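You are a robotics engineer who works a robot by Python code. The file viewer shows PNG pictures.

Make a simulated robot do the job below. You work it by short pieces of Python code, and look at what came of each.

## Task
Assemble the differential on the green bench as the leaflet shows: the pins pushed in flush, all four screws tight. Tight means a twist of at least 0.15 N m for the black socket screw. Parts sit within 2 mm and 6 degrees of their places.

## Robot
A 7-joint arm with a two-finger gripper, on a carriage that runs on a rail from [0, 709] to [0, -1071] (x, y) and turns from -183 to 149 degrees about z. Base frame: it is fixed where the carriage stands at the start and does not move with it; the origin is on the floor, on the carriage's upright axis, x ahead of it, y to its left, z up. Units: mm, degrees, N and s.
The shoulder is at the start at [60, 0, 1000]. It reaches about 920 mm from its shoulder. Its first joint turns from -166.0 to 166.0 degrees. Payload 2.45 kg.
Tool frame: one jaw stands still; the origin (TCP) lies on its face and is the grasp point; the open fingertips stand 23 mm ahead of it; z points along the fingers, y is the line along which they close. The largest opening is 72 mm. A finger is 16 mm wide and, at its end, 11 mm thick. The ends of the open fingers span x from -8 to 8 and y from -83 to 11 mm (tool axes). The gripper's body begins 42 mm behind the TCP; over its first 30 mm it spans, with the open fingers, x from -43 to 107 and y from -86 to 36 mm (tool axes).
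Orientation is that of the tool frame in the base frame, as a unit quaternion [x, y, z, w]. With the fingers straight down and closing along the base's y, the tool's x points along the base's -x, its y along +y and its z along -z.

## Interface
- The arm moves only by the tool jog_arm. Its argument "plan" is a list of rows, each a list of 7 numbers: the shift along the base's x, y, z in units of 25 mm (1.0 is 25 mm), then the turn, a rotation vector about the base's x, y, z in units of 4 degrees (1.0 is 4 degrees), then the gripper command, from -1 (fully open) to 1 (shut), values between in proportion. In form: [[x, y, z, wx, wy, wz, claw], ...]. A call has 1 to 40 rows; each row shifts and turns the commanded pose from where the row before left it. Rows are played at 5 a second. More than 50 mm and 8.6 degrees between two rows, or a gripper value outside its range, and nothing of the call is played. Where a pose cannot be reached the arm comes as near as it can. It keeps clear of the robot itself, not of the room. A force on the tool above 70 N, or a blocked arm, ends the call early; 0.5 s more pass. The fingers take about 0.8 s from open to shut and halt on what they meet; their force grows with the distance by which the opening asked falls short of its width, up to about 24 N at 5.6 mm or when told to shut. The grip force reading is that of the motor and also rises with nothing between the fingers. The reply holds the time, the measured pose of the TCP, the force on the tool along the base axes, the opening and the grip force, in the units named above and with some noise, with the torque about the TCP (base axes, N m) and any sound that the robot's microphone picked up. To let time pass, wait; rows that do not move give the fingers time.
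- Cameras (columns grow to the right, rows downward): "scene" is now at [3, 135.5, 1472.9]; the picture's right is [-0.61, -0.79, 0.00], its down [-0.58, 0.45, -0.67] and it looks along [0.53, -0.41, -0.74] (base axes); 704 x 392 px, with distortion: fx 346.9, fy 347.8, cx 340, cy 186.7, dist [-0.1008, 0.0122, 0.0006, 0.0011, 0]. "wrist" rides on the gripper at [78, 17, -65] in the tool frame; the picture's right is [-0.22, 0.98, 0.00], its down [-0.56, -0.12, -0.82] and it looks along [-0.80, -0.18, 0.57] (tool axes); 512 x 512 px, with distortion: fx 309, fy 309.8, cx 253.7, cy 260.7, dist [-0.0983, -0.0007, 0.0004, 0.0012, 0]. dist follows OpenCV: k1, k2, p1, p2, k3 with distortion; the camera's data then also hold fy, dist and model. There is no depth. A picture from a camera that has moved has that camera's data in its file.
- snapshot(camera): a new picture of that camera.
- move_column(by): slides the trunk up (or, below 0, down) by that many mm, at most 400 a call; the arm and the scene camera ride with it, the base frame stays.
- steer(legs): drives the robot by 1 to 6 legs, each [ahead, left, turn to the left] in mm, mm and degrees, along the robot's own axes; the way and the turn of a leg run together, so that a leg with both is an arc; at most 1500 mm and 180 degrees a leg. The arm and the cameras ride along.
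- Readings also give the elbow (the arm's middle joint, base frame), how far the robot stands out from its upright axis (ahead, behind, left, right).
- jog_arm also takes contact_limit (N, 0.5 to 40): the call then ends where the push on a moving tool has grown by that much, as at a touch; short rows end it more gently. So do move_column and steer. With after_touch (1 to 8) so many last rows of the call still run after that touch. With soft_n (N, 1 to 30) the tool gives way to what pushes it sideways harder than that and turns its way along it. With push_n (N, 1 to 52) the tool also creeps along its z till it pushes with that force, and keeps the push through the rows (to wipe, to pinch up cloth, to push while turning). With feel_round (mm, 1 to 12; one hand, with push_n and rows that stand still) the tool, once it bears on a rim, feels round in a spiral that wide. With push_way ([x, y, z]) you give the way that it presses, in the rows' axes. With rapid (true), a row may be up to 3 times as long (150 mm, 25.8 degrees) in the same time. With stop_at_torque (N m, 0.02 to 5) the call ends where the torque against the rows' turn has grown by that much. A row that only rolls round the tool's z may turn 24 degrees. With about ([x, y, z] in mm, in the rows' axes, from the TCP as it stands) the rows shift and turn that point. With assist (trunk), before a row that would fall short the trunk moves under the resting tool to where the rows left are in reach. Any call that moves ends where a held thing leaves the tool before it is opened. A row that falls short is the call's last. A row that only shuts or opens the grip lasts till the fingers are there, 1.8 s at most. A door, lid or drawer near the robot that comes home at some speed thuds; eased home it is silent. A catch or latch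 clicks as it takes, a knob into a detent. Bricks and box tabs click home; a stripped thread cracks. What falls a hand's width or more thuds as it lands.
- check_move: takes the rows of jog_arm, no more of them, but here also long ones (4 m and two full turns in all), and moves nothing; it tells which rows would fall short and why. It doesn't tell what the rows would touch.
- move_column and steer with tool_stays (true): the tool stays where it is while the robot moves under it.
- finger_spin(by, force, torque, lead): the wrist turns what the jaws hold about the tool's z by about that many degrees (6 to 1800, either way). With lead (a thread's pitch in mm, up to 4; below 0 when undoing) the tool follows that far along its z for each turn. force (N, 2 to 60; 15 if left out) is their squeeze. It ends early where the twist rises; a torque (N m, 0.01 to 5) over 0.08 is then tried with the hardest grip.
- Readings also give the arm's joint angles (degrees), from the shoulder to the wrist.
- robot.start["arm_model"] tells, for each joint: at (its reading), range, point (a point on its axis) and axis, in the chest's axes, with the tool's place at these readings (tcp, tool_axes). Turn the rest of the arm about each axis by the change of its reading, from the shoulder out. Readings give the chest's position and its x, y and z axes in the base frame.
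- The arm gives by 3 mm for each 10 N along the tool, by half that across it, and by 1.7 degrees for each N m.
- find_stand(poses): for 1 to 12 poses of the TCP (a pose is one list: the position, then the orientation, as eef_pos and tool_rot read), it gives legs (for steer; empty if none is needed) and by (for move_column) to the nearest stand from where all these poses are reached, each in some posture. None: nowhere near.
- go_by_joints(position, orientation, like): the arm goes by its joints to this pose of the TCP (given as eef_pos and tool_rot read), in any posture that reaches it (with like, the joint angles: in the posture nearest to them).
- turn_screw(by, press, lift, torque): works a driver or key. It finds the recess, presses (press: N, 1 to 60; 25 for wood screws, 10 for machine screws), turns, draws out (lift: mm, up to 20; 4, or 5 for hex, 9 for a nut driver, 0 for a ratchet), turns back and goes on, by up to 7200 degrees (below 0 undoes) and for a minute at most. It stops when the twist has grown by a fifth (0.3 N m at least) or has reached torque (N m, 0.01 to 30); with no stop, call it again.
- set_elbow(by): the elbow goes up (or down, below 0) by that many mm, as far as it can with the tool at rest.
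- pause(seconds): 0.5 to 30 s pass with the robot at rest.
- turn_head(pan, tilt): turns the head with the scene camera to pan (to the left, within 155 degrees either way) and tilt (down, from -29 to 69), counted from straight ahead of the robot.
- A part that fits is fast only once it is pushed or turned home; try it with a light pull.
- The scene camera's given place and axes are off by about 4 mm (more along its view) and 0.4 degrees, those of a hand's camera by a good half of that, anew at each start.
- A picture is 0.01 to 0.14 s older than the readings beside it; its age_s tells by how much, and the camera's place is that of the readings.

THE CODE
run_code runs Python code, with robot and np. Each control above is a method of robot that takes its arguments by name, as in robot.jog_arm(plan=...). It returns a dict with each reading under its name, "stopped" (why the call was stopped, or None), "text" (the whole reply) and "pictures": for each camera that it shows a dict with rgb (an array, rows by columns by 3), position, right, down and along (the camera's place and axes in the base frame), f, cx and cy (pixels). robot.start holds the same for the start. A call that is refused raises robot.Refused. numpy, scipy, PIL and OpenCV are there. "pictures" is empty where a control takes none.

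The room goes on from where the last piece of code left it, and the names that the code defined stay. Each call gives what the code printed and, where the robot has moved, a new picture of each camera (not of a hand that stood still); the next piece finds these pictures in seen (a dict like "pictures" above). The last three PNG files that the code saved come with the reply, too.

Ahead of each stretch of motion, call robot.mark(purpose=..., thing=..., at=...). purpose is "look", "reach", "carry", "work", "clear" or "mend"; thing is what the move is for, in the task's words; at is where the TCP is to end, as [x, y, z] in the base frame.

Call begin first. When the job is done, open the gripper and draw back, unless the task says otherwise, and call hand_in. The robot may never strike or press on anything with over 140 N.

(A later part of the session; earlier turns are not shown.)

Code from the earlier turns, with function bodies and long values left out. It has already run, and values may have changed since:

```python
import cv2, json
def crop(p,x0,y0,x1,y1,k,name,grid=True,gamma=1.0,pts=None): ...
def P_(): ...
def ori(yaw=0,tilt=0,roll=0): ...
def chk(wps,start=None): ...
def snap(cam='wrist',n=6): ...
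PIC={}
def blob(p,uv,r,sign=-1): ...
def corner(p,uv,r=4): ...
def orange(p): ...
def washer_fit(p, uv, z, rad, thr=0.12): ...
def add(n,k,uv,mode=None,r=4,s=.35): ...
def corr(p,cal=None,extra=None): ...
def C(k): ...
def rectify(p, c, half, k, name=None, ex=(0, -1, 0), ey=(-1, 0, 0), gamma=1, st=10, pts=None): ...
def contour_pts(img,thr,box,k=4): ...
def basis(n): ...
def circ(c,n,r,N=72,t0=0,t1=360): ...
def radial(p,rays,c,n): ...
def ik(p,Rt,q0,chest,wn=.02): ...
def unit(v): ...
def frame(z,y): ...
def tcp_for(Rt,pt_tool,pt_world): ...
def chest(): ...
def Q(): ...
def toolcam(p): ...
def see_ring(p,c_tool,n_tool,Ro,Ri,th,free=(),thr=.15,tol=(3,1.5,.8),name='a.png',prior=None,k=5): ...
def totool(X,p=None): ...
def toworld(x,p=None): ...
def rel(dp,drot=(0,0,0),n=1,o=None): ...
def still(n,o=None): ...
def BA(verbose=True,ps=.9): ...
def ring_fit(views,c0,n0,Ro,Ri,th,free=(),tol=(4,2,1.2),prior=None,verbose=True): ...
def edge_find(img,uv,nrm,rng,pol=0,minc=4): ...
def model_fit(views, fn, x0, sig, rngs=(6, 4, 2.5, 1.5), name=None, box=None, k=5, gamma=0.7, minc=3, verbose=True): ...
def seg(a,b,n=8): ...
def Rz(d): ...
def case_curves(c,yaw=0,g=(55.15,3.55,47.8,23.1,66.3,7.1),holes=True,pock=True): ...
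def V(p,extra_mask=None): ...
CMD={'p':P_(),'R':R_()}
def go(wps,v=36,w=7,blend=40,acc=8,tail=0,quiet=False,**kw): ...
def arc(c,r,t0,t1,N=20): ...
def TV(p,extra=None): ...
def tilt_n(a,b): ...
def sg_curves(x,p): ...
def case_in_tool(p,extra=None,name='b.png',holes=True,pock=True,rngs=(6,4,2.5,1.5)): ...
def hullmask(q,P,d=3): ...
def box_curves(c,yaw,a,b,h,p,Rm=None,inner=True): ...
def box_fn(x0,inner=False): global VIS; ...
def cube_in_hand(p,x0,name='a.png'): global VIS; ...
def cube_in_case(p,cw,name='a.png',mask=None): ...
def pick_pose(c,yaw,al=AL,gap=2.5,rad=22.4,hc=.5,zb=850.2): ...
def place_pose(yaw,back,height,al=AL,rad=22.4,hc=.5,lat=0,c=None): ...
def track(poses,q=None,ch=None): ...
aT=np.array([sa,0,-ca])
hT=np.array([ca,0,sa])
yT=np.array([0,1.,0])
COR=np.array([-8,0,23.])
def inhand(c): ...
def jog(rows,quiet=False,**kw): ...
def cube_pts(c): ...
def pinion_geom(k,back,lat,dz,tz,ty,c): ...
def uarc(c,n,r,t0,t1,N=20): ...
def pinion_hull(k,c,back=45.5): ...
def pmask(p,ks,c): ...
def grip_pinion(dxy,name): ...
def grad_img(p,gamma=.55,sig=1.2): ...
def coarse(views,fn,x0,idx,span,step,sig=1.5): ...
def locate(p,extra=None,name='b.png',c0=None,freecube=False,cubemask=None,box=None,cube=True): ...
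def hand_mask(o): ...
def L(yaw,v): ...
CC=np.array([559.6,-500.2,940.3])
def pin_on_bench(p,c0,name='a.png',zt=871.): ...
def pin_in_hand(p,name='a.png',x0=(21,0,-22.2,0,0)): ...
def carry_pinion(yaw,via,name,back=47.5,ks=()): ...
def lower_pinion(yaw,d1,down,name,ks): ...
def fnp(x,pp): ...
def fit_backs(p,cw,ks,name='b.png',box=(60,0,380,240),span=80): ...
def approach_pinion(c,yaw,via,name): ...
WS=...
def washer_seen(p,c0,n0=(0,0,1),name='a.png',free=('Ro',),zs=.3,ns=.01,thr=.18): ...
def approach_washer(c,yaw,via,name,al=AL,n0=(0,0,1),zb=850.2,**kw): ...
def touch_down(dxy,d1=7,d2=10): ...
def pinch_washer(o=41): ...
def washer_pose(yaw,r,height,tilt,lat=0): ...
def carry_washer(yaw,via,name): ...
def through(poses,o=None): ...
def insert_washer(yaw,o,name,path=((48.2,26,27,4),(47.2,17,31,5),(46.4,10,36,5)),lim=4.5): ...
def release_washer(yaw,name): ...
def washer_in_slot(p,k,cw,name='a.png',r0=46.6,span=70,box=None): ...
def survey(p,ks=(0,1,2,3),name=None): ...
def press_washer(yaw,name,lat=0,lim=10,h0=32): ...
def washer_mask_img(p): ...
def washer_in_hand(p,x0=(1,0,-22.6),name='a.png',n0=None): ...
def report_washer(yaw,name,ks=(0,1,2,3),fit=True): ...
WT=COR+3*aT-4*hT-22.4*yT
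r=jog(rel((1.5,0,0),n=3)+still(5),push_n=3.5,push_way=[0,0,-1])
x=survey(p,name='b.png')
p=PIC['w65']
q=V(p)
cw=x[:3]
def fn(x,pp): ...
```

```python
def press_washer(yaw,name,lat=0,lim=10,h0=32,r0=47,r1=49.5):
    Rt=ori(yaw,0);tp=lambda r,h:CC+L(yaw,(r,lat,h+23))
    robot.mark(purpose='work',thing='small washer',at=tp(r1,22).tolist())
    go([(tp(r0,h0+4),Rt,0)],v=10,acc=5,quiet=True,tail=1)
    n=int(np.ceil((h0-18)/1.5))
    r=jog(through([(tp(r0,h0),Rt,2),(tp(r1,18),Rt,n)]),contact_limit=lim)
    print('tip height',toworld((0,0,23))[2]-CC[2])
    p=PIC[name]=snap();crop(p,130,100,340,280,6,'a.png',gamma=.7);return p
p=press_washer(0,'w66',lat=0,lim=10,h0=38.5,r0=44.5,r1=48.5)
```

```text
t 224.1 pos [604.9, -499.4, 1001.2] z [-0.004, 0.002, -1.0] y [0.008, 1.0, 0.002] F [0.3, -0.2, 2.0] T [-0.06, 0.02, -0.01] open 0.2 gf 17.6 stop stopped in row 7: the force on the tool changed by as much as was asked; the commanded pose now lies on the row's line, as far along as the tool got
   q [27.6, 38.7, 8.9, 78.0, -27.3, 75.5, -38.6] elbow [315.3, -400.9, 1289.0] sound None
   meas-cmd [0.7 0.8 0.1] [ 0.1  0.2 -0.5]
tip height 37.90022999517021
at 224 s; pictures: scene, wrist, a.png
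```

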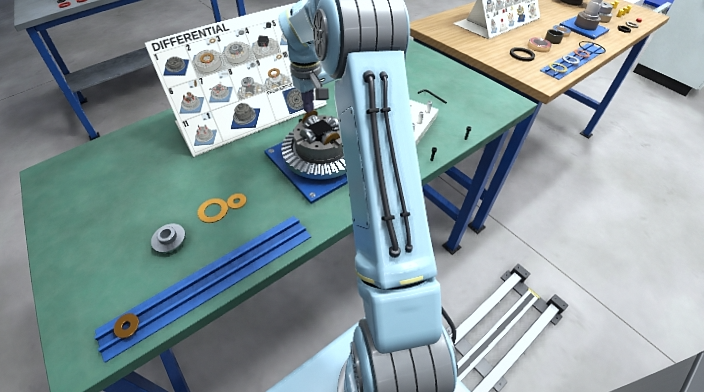

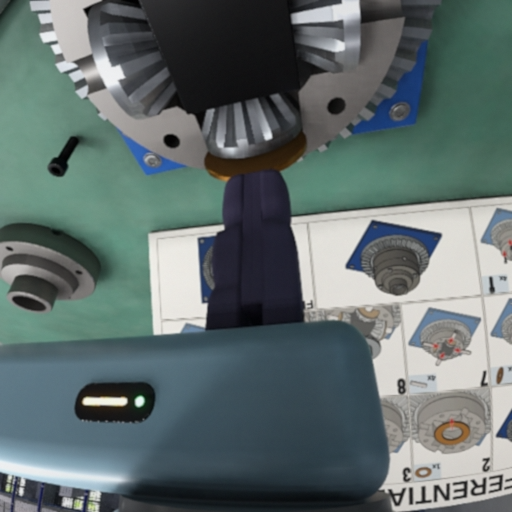

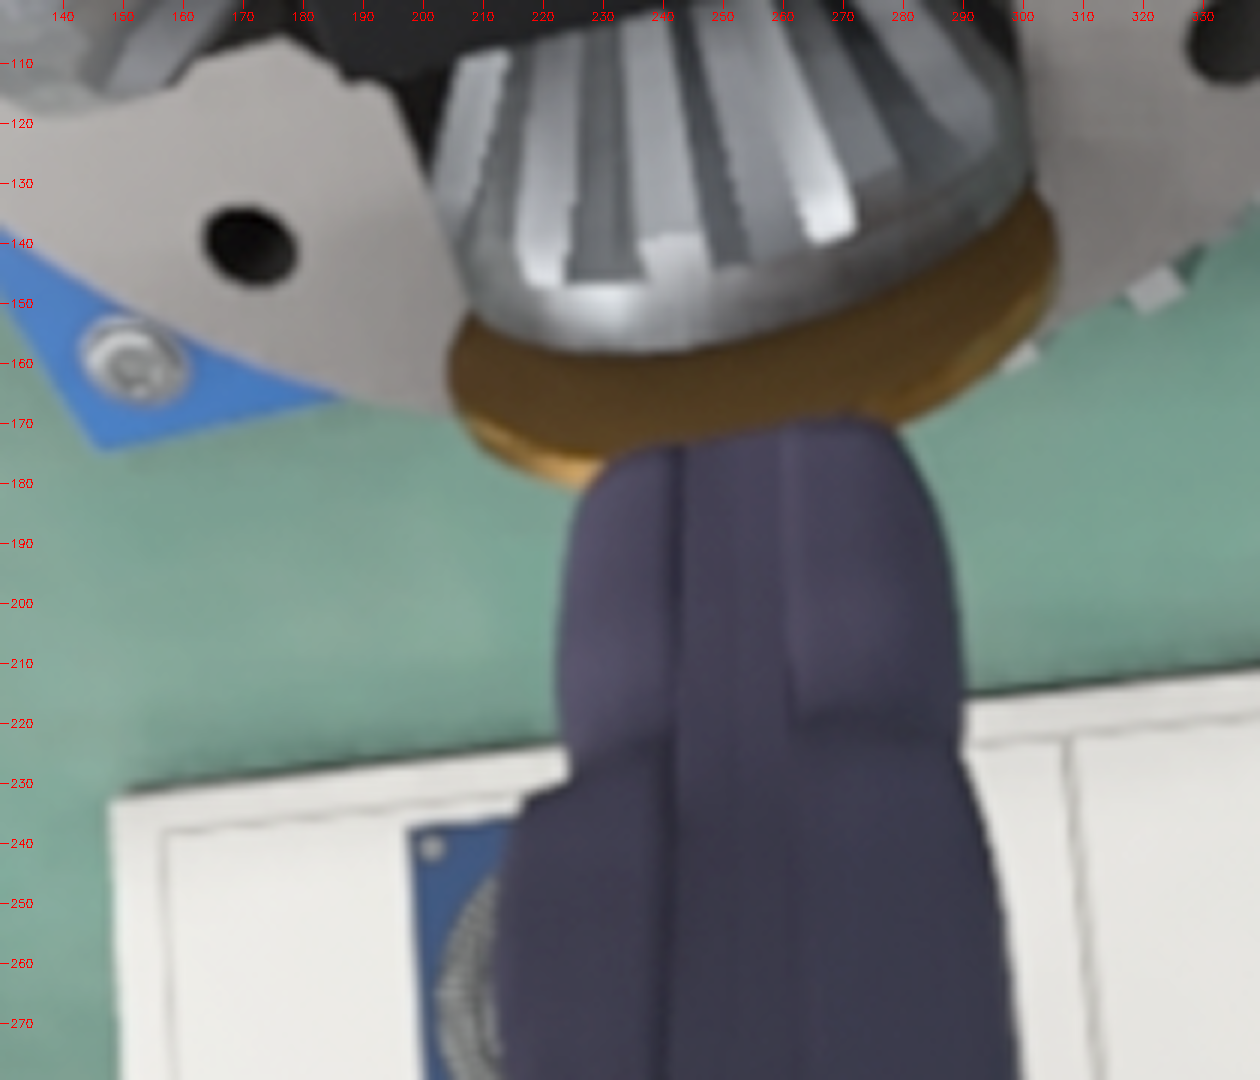

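```python
robot.mark(purpose='work',thing='small washer',at=(CC+[49,0,45]).tolist())
r=jog(still(1)+rel((4,0,0),n=5)+still(8),push_n=6,push_way=[0,0,-1])
print(r.get('mean force'),'tip',toworld((0,0,23))-CC)
p=PIC['w67']=snap();crop(p,130,100,340,280,6,'a.png',gamma=.7)
```

```text
t 227.1 pos [607.5, -499.5, 1001.7] z [-0.004, 0.002, -1.0] y [0.01, 1.0, 0.002] F [-0.6, -0.6, 6.1] T [0.02, 0.04, -0.01] open 0.2 gf 17.9 stop None
   q [27.3, 39.1, 8.8, 77.1, -27.5, 76.1, -38.7] elbow [315.2, -402.8, 1289.0] sound None
   meas-cmd [0. 0. 0.] [0. 0. 0.]
[-0.58, -0.33, 6.19] tip [47.8  0.7 38.4]
at 227 s; pictures: scene, wrist, a.png
```

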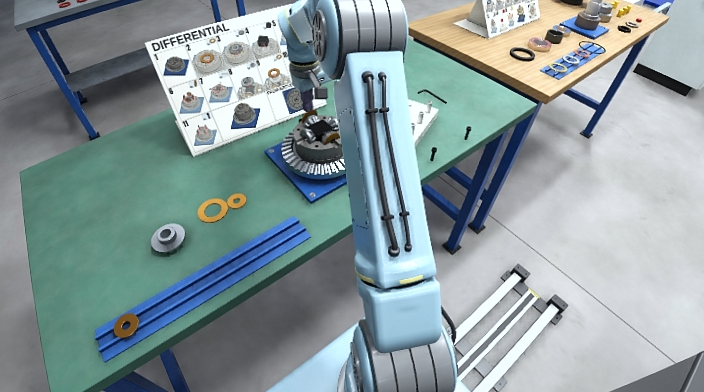

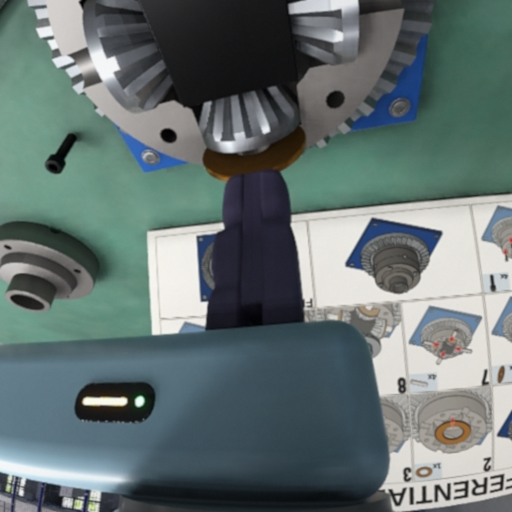

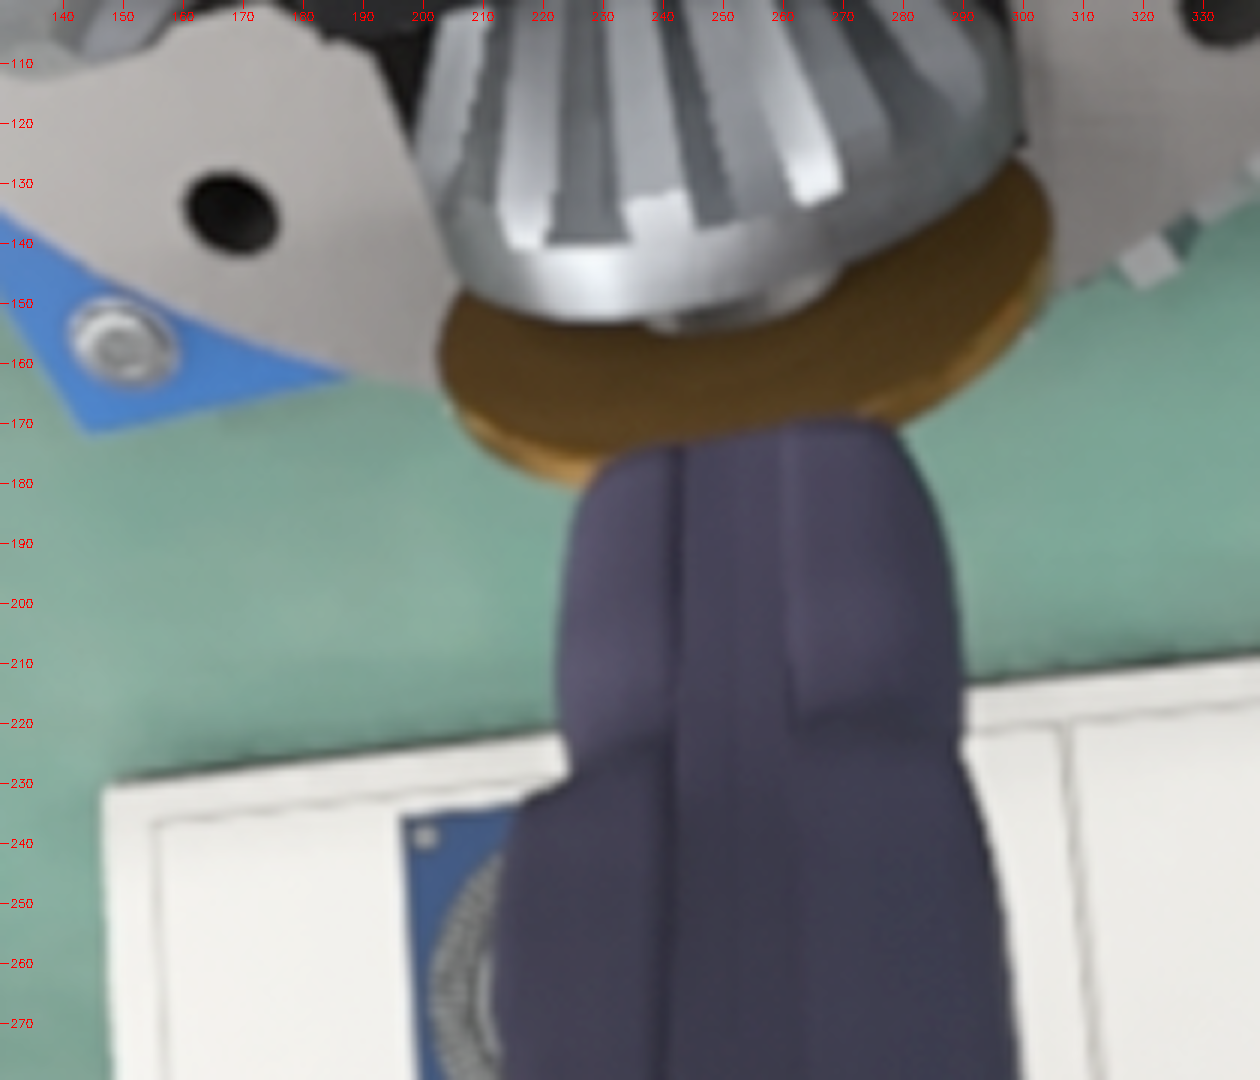

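```python
p=PIC['w67'];x=survey(p,name='b.png');cw=x[:3];print(x)
q=V(p)
def fn(x,pp):
    b,n=pinion_geom(0,x[0],x[1],x[2],x[3],0,cw)
    return [(uarc(b,n,22.5,-50,50,30),0),(uarc(b,n,22.5,80,125,12),0),(uarc(b,n,22.5,-125,-80,12),0),(uarc(b,n,7.5,-35,35,12),0)]
for x0 in ([44.5,-.5,15.5,.05],[45.5,-.5,15.5,.0]):
    xx=model_fit([q],fn,x0,[1.5,1,.5,.05],rngs=(3,2,1.5),name='a.png',k=7)
    print(xx,'top r',xx[0]-22.5*xx[3],'bottom r',xx[0]+22.5*xx[3])
o=fit_backs(p,cw,[0,1,3],name='b.png')
```

```text
fit [560.26, -500.1, 941.13, 0.72, 1.06, 0.12] sd [0.13, 0.06, 0.17, 0.16, 0.14, 0.51] med px 0.22 n 92
[ 560.3 -500.1  941.1    0.7    1.1    0.1]
fit [43.74, 0.93, 15.8, -0.01] sd [0.24, 0.1, 0.37, 0.01] med px 0.25 n 36
[43.7  0.9 15.8 -0. ] top r 44.037514826483026 bottom r 43.450683254606496
fit [43.79, 0.92, 15.7, -0.02] sd [0.24, 0.1, 0.37, 0.01] med px 0.23 n 34
[43.8  0.9 15.7 -0. ] top r 44.1776579468859 bottom r 43.40829418600168
0 back 44.7 lat -0.1 dz -0.2 lean 8.7 deg yaw -0.0 deg; top at 41.3, bottom at 48.1
1 back 44.9 lat 0.1 dz -0.3 lean 2.2 deg yaw -0.5 deg; top at 44.0, bottom at 45.8
3 back 43.1 lat 0.0 dz -0.3 lean 1.4 deg yaw -0.6 deg; top at 42.5, bottom at 43.6
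at 227 s; pictures: a.png, b.png
```

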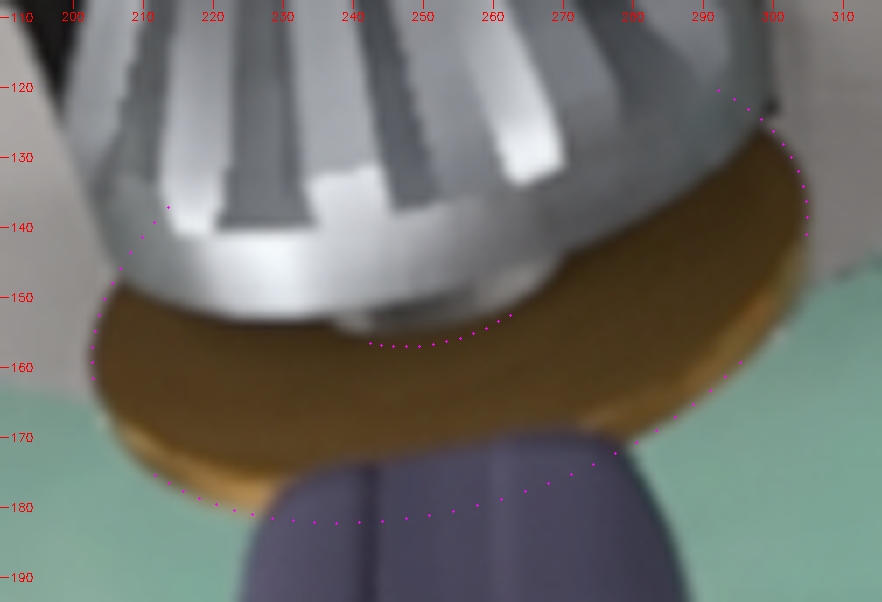

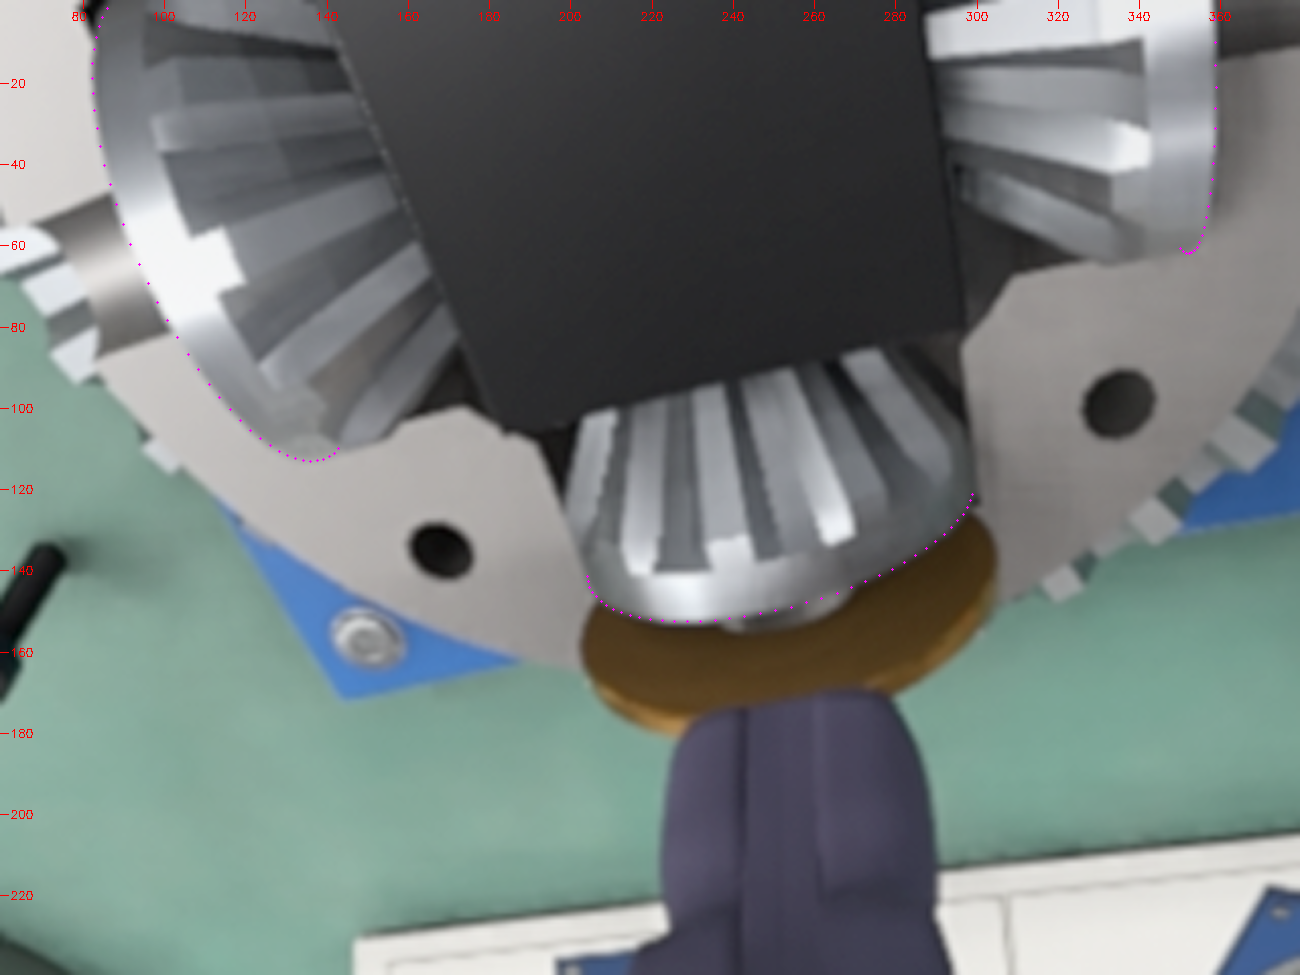

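```python
r=jog(rel((6,0,0),n=5)+rel((-5,0,0),n=5)+still(6),push_n=5,push_way=[0,0,-1])
print(r.get('mean force'),'tip',toworld((0,0,23))-CC)
p=PIC['w68']=snap();crop(p,130,100,340,280,6,'a.png',gamma=.7)
```

```text
t 230.4 pos [609.0, -500.1, 985.3] z [0.002, -0.002, -1.0] y [0.008, 1.0, -0.002] F [2.0, -1.9, 3.7] T [-0.01, -0.02, -0.04] open 0.2 gf 18.0 stop None
   q [27.3, 40.0, 8.7, 78.3, -26.7, 73.3, -37.6] elbow [320.7, -400.5, 1286.3] sound None
   meas-cmd [0. 0. 0.] [0. 0. 0.]
[1.13, -0.62, 4.02] tip [49.4  0.1 22. ]
at 230 s; pictures: scene, wrist, a.png
```

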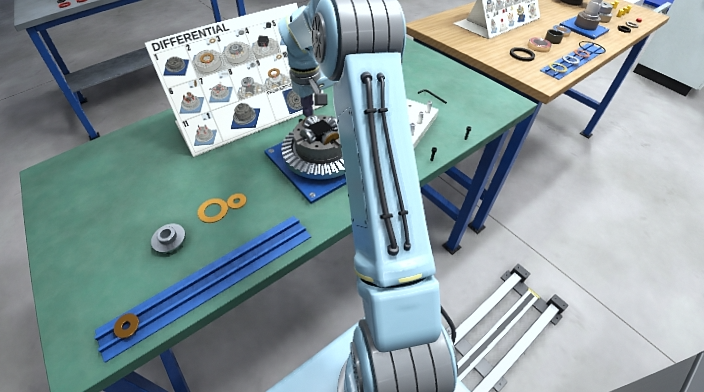

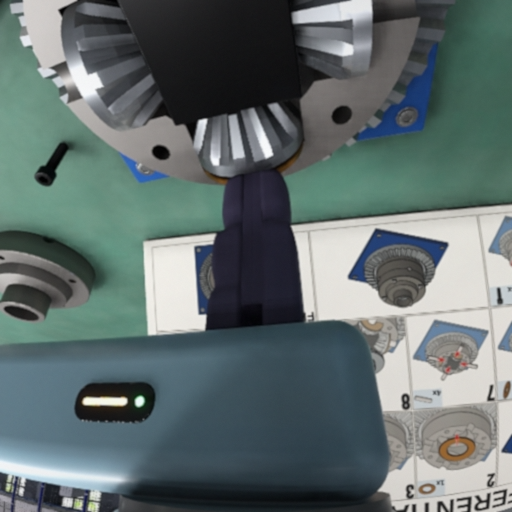

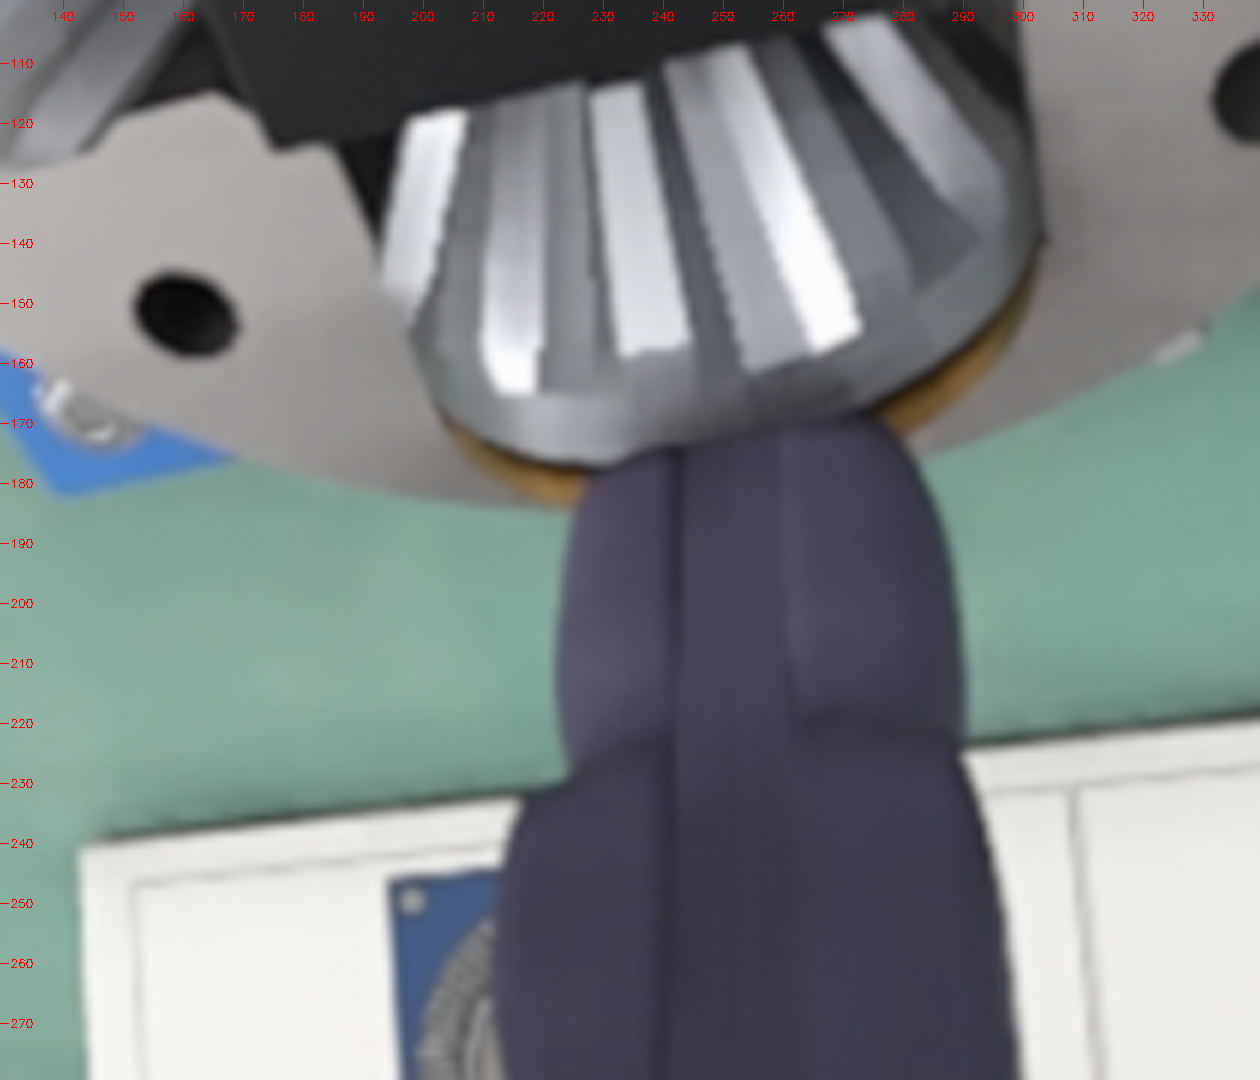

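```python
print(WS)
c=np.array(WS['wA'],float);p0=CMD['p']
via=[(p0+[0,0,30],ori(0,0),10),(p0+[-5,60,65],ori(25,-12),40)]
pg,Rg=pick_pose(c,90,gap=4);print(pg,chk(via+[(pg+[0,0,60],Rg,55),(pg+[0,0,12],Rg,55)]))
```

```text
{'wB': array([ 568. , -325.5,  851. ]), 'wA': array([ 565., -257.,  851.]), 'wC': array([ 464.6, -187.5,  853. ]), 'wR': array([411.3,  42. , 864.5])}
[ 538.6 -243.9  870.4] every row is in reach
at 230 s; pictures: scene, wrist
```

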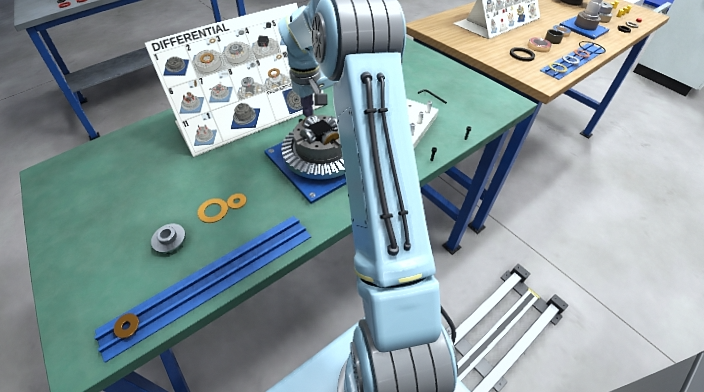

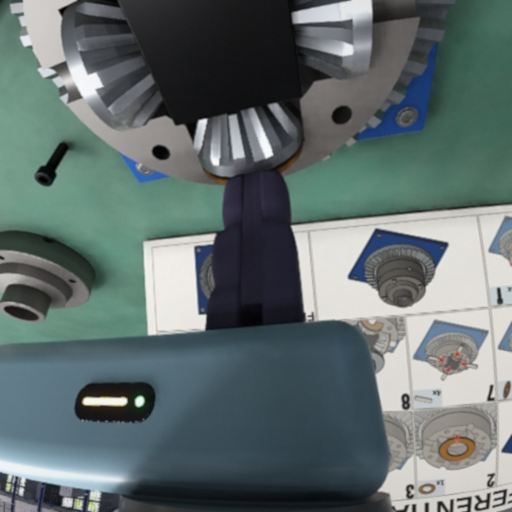

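```python
out=approach_washer(c,90,via,'w69');print(out)
```

```text
every row is in reach
t 235.2 pos [539.0, -243.5, 880.4] z [-0.004, -0.805, -0.594] y [-1.0, 0.002, 0.004] F [0.2, -0.3, 0.5] T [0.03, 0.0, -0.01] open 54.4 gf 0.1 stop None
   q [-14.7, 46.3, 8.0, 104.3, -83.1, 85.5, -52.1] elbow [367.9, -191.1, 1249.7] sound None
   meas-cmd [ 0.4  0.4 -2. ] [-0.6  0.2 -0.1]
ring c [564.58, -255.39, 851.03] n [0.005, 0.006, 1.0] Ro,Ri,th [22.91, 7.71, 1.2] rms 0.09 1147 1309
[ -0.8   1.2 -10. ] [ -0.4   1.6 -12. ]
(array([ 564.6, -255.4,  851. ]), array([-0.6,  1.4]))
at 235 s; pictures: scene, wrist, a.png
```

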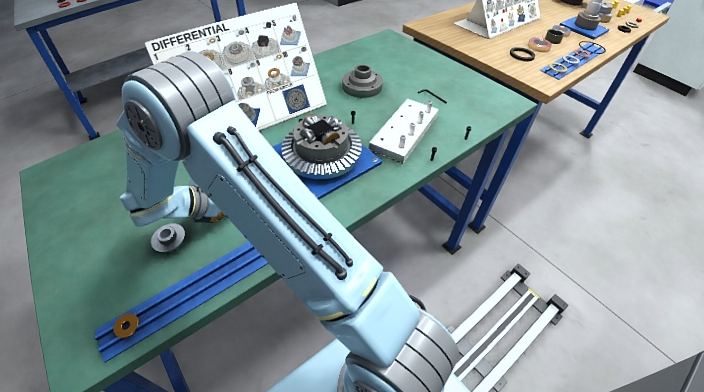

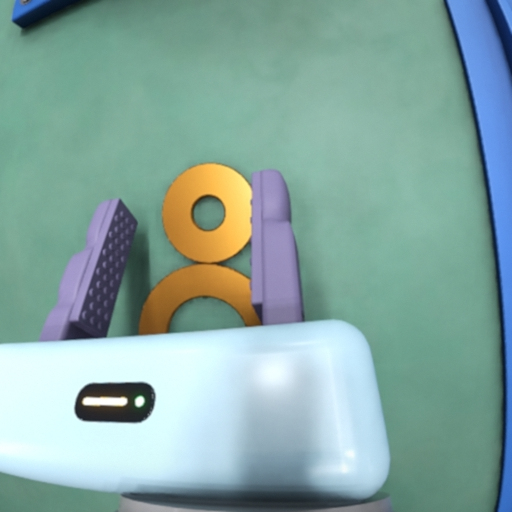

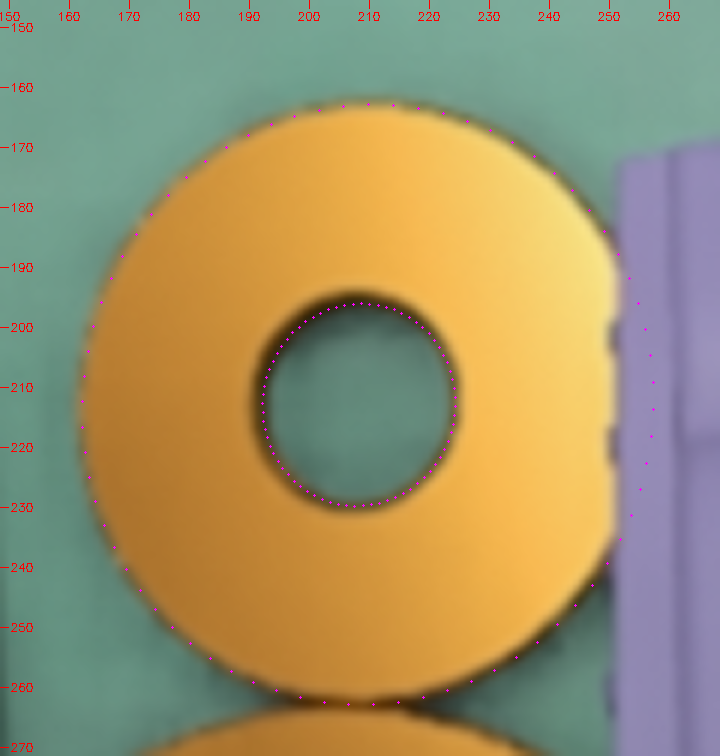

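```python
PIC['s69']=snap('scene')
r=touch_down(out[1])
p=PIC['w70']=snap();xh=washer_in_hand(p,(1,0,-26.4))
```

```text
t 237.0 pos [539.0, -241.7, 870.1] z [-0.004, -0.805, -0.594] y [-1.0, 0.002, 0.004] F [1.0, 0.2, 0.3] T [0.0, -0.02, -0.01] open 54.4 gf 0.2 stop stopped in row 6: the force on the tool changed by as much as was asked; the commanded pose now lies on the row's line, as far along as the tool got
   q [-15.0, 47.4, 8.0, 104.3, -83.1, 84.9, -50.7] elbow [373.7, -186.0, 1243.4] sound None
   meas-cmd [1.  0.8 0. ] [-0.6  0.2 -0.1]
washer in hand a,h,y [  1.4   2.3 -25.9] pitch -0.1 roll 0.7
at 237 s; pictures: scene, wrist, a.png
```

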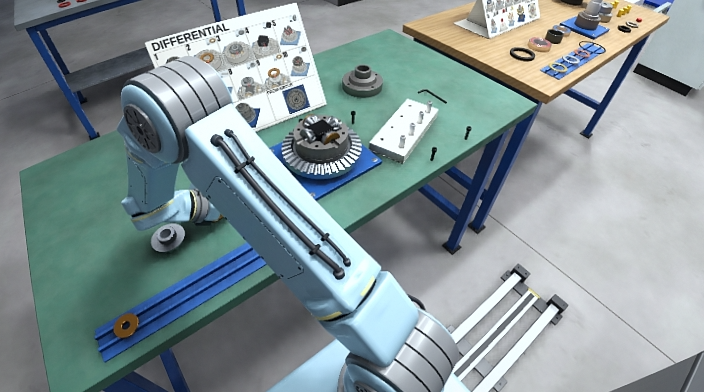

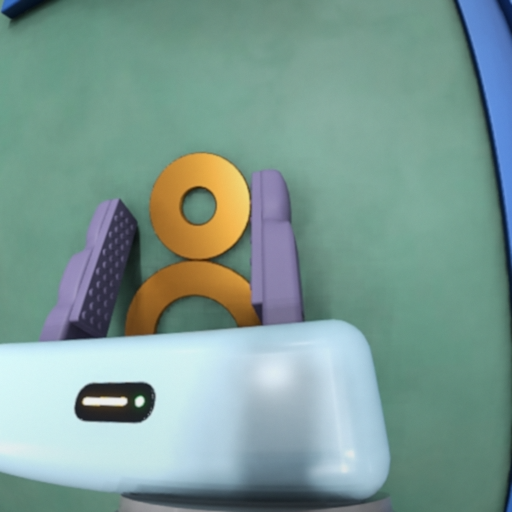

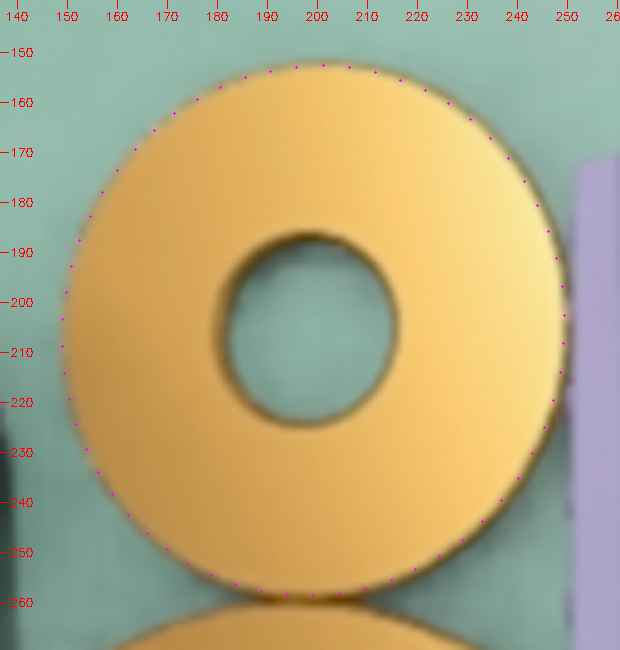

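```python
def pinch_washer(o=41,d=(0,0)):
    keep=CMD['p']+[d[0],d[1],0],CMD['R']
    r=jog(rel((d[0],d[1],0),n=2)+still(1,50)+still(1,46)+still(3,o),push_n=2.5,push_way=[0,0,-1])
    CMD.update(p=np.r_[keep[0][:2],P_()[2]-.5],R=keep[1]);return r
r=pinch_washer(d=(1.5,-1.4))
p=PIC['w71']=snap();xh=washer_in_hand(p,(1,0,-22.4))
```

```text
t 238.8 pos [539.9, -242.5, 870.4] z [-0.005, -0.805, -0.593] y [-1.0, 0.006, -0.0] F [0.1, 0.4, 3.0] T [-0.03, -0.08, 0.0] open 44.8 gf 14.6 stop None
   q [-15.0, 47.6, 7.8, 104.0, -83.2, 84.9, -50.7] elbow [372.6, -187.5, 1243.6] sound None
   meas-cmd [0. 0. 0.] [0. 0. 0.]
washer in hand a,h,y [  1.4   1.7 -22.9] pitch -0.2 roll 0.3
at 239 s; pictures: scene, wrist, a.png
```

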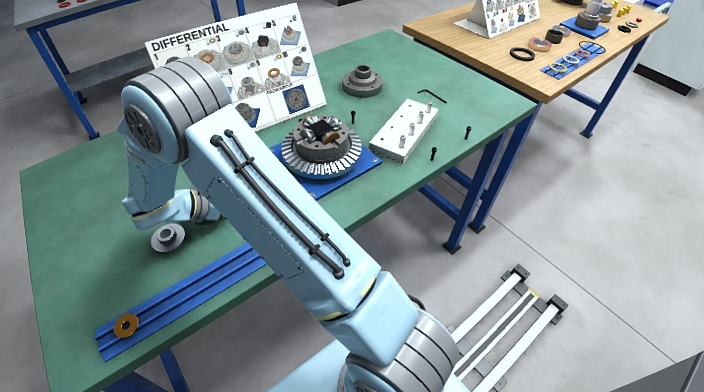

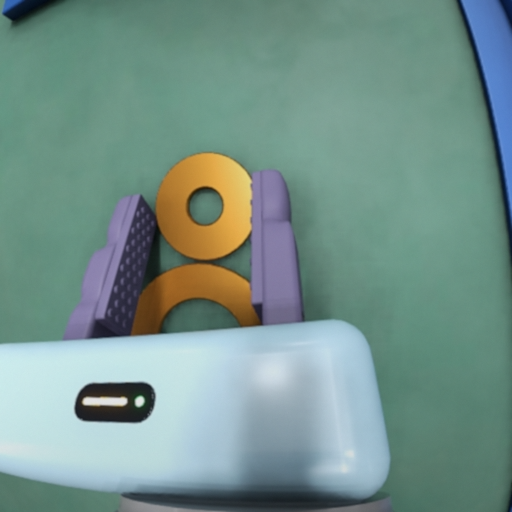

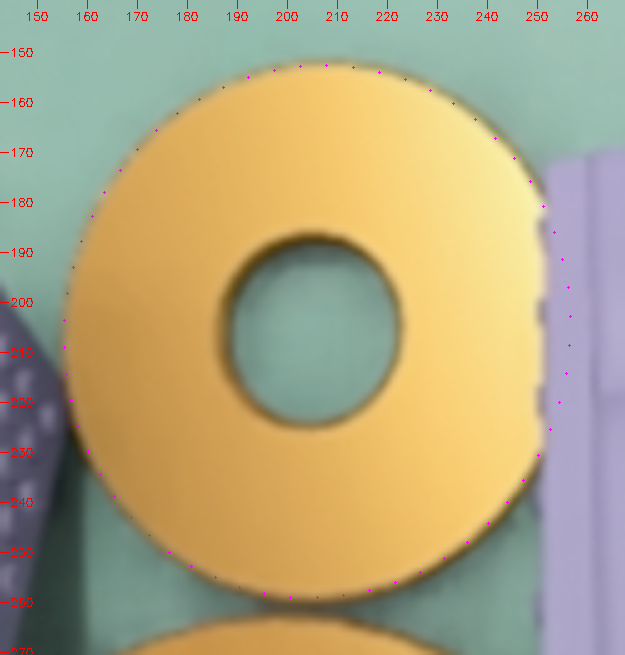

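```python
WT=COR+1.4*aT+1.7*hT-22.7*yT
p0=CMD['p']
via=[(p0+[0,0,30],None,None),(np.array([538,-330,1010.]),ori(90,-12),None)]
o=carry_washer(90,via,'w72')
xh=washer_in_hand(PIC['w72'],(1.4,1.7,-22.7),name='c.png')
```

```text
every row is in reach
t 243.0 pos [537.1, -462.4, 988.4] z [-0.004, 0.443, -0.896] y [-1.0, -0.005, 0.002] F [-1.1, -0.2, -0.8] T [-0.03, 0.02, -0.01] open 44.8 gf 14.5 stop None
   q [52.6, 39.3, 36.7, 91.1, -19.4, 77.6, -134.0] elbow [249.7, -485.2, 1292.0] sound None
   meas-cmd [ 0.2  0.7 -1.2] [-0.7  0.1  0.3]
fit [557.1, -501.1, 939.86, 0.82, 1.21, 0.27] sd [0.14, 0.18, 0.11, 0.13, 0.14, 0.11] med px 0.27 n 67
washer centre rel case (out,lat,up): cam [54.5 -2.6 30. ] reading [53.6 -0.1 29.6] cmd [53.  0. 31.]
washer in hand a,h,y [  2.3   1.5 -22.1] pitch 0.4 roll 1.0
at 243 s; pictures: scene, wrist, b.png, a.png, c.png
```

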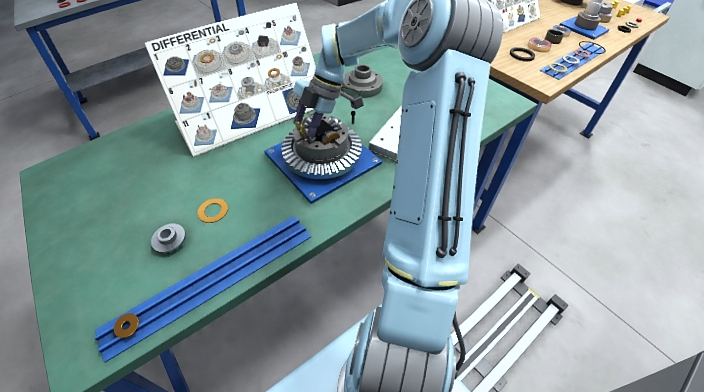

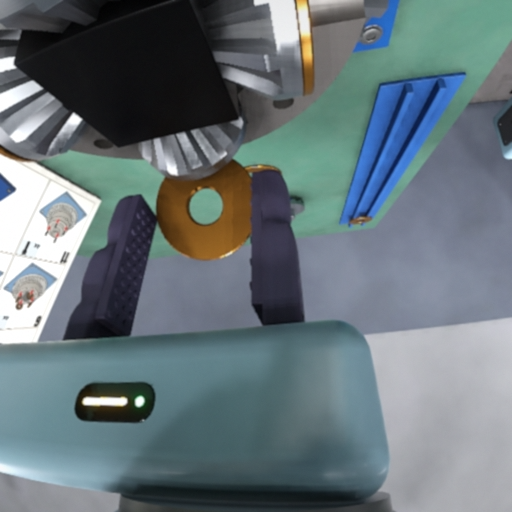

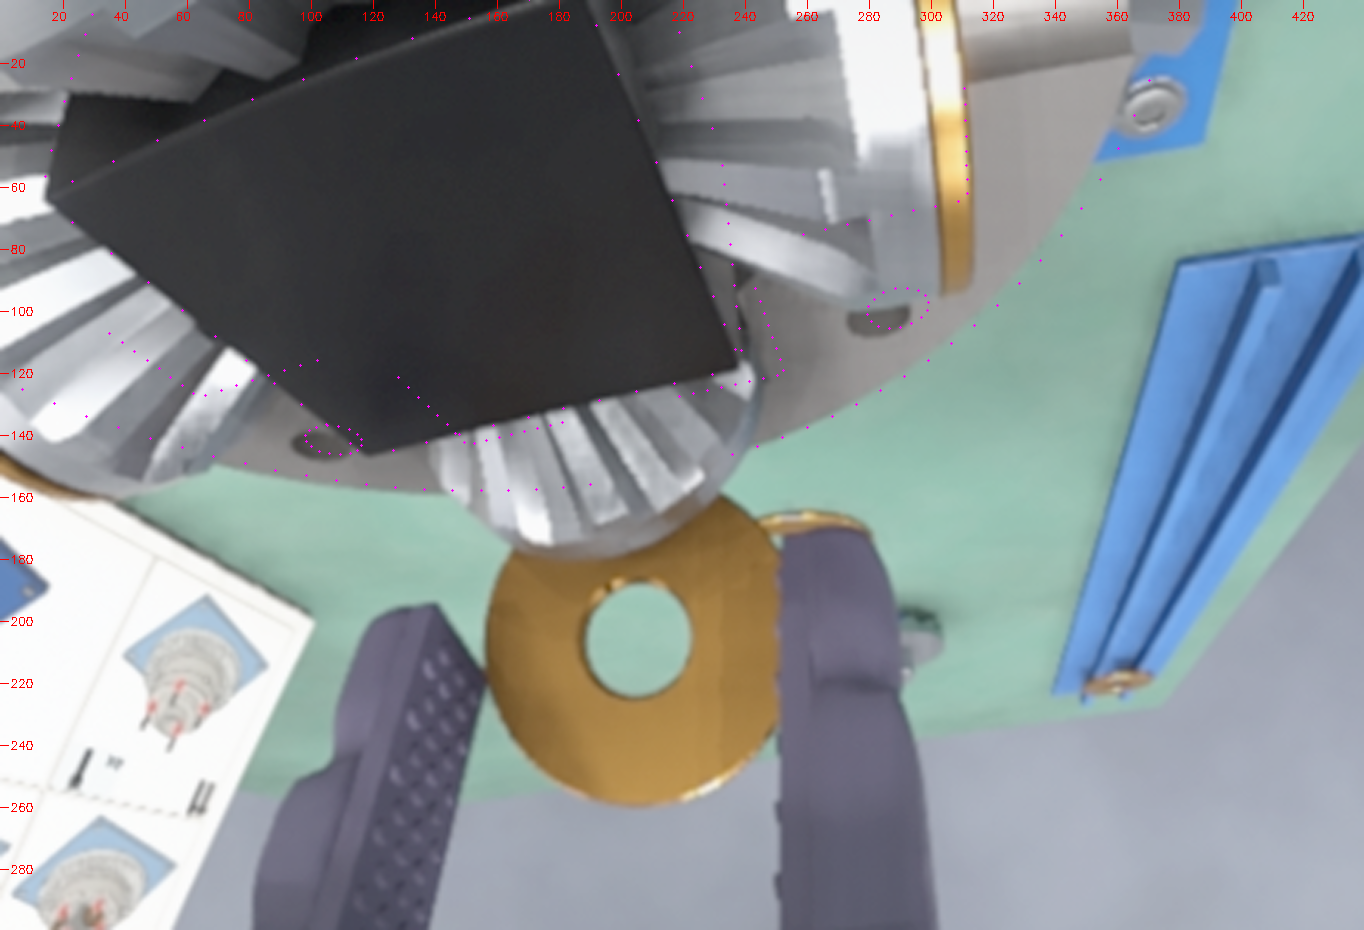

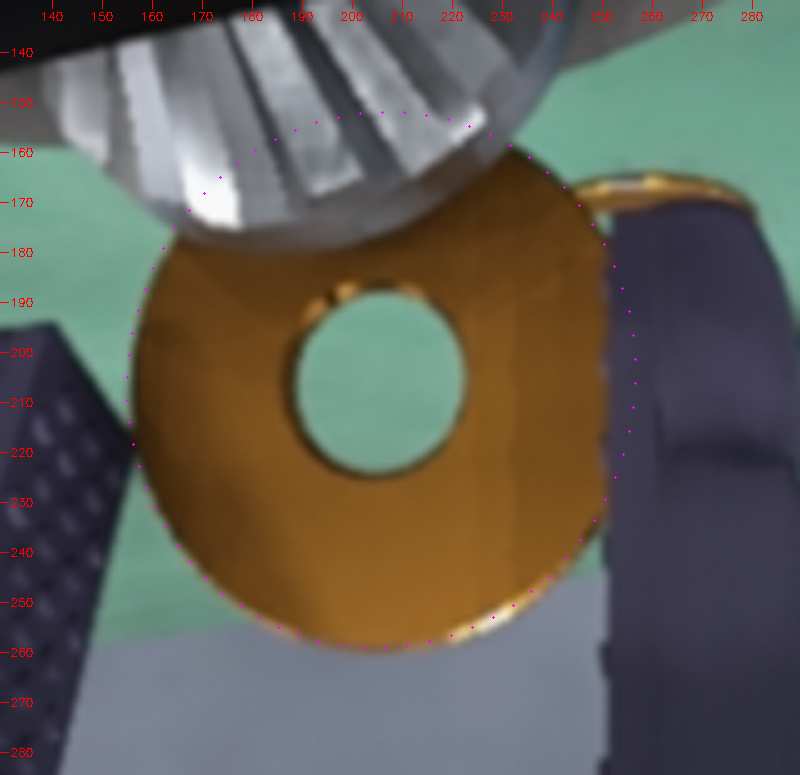

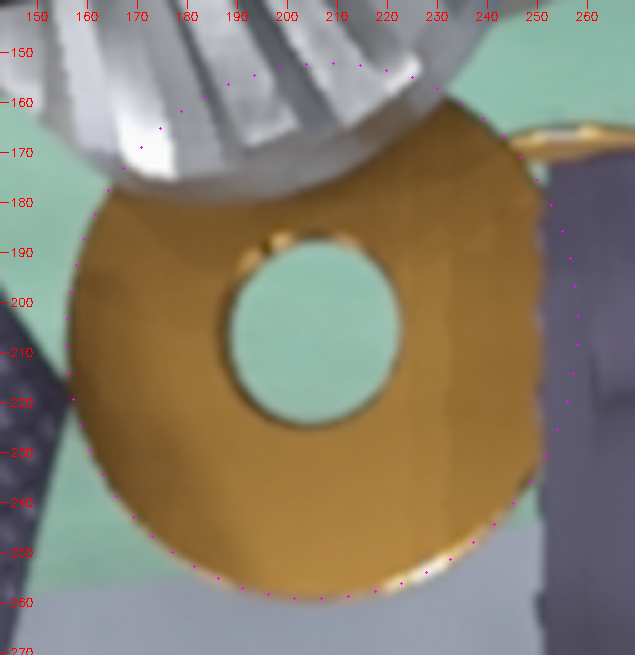

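```python
CUBE=np.array([-1.7,.9,.1])
p=PIC['w72'];wm=cv2.dilate((orange(p)>.18).astype(np.uint8),np.ones((5,5)))>0
x=locate(p,extra=pmask(p,(0,1,2,3),CC)|wm,cubemask=pmask(p,[3],CC),freecube=True,box=(0,0,440,300));cw=x[:3]
a=Rz(-90).apply(toworld(WT)-cw);print(x,a,o)
fit_backs(p,cw,[1,2],name='a.png')
```

```text
fit [559.51, -500.56, 939.93, -1.63, 0.62, 0.22] sd [0.12, 0.24, 0.1, 0.13, 0.2, 0.17] med px 0.21 n 86
[ 559.5 -500.6  939.9   -1.6    0.6    0.2] [53.9 -0.2 29.9] (array([54.5, -2.6, 30. ]), array([53.6, -0.1, 29.6]), array([53.,  0., 31.]))
1 back 46.8 lat -0.0 dz -0.2 lean 4.8 deg yaw 0.1 deg; top at 44.9, bottom at 48.6
2 back 46.6 lat -0.0 dz -0.3 lean 5.0 deg yaw -0.2 deg; top at 44.6, bottom at 48.6
at 243 s; pictures: b.png, a.png
```

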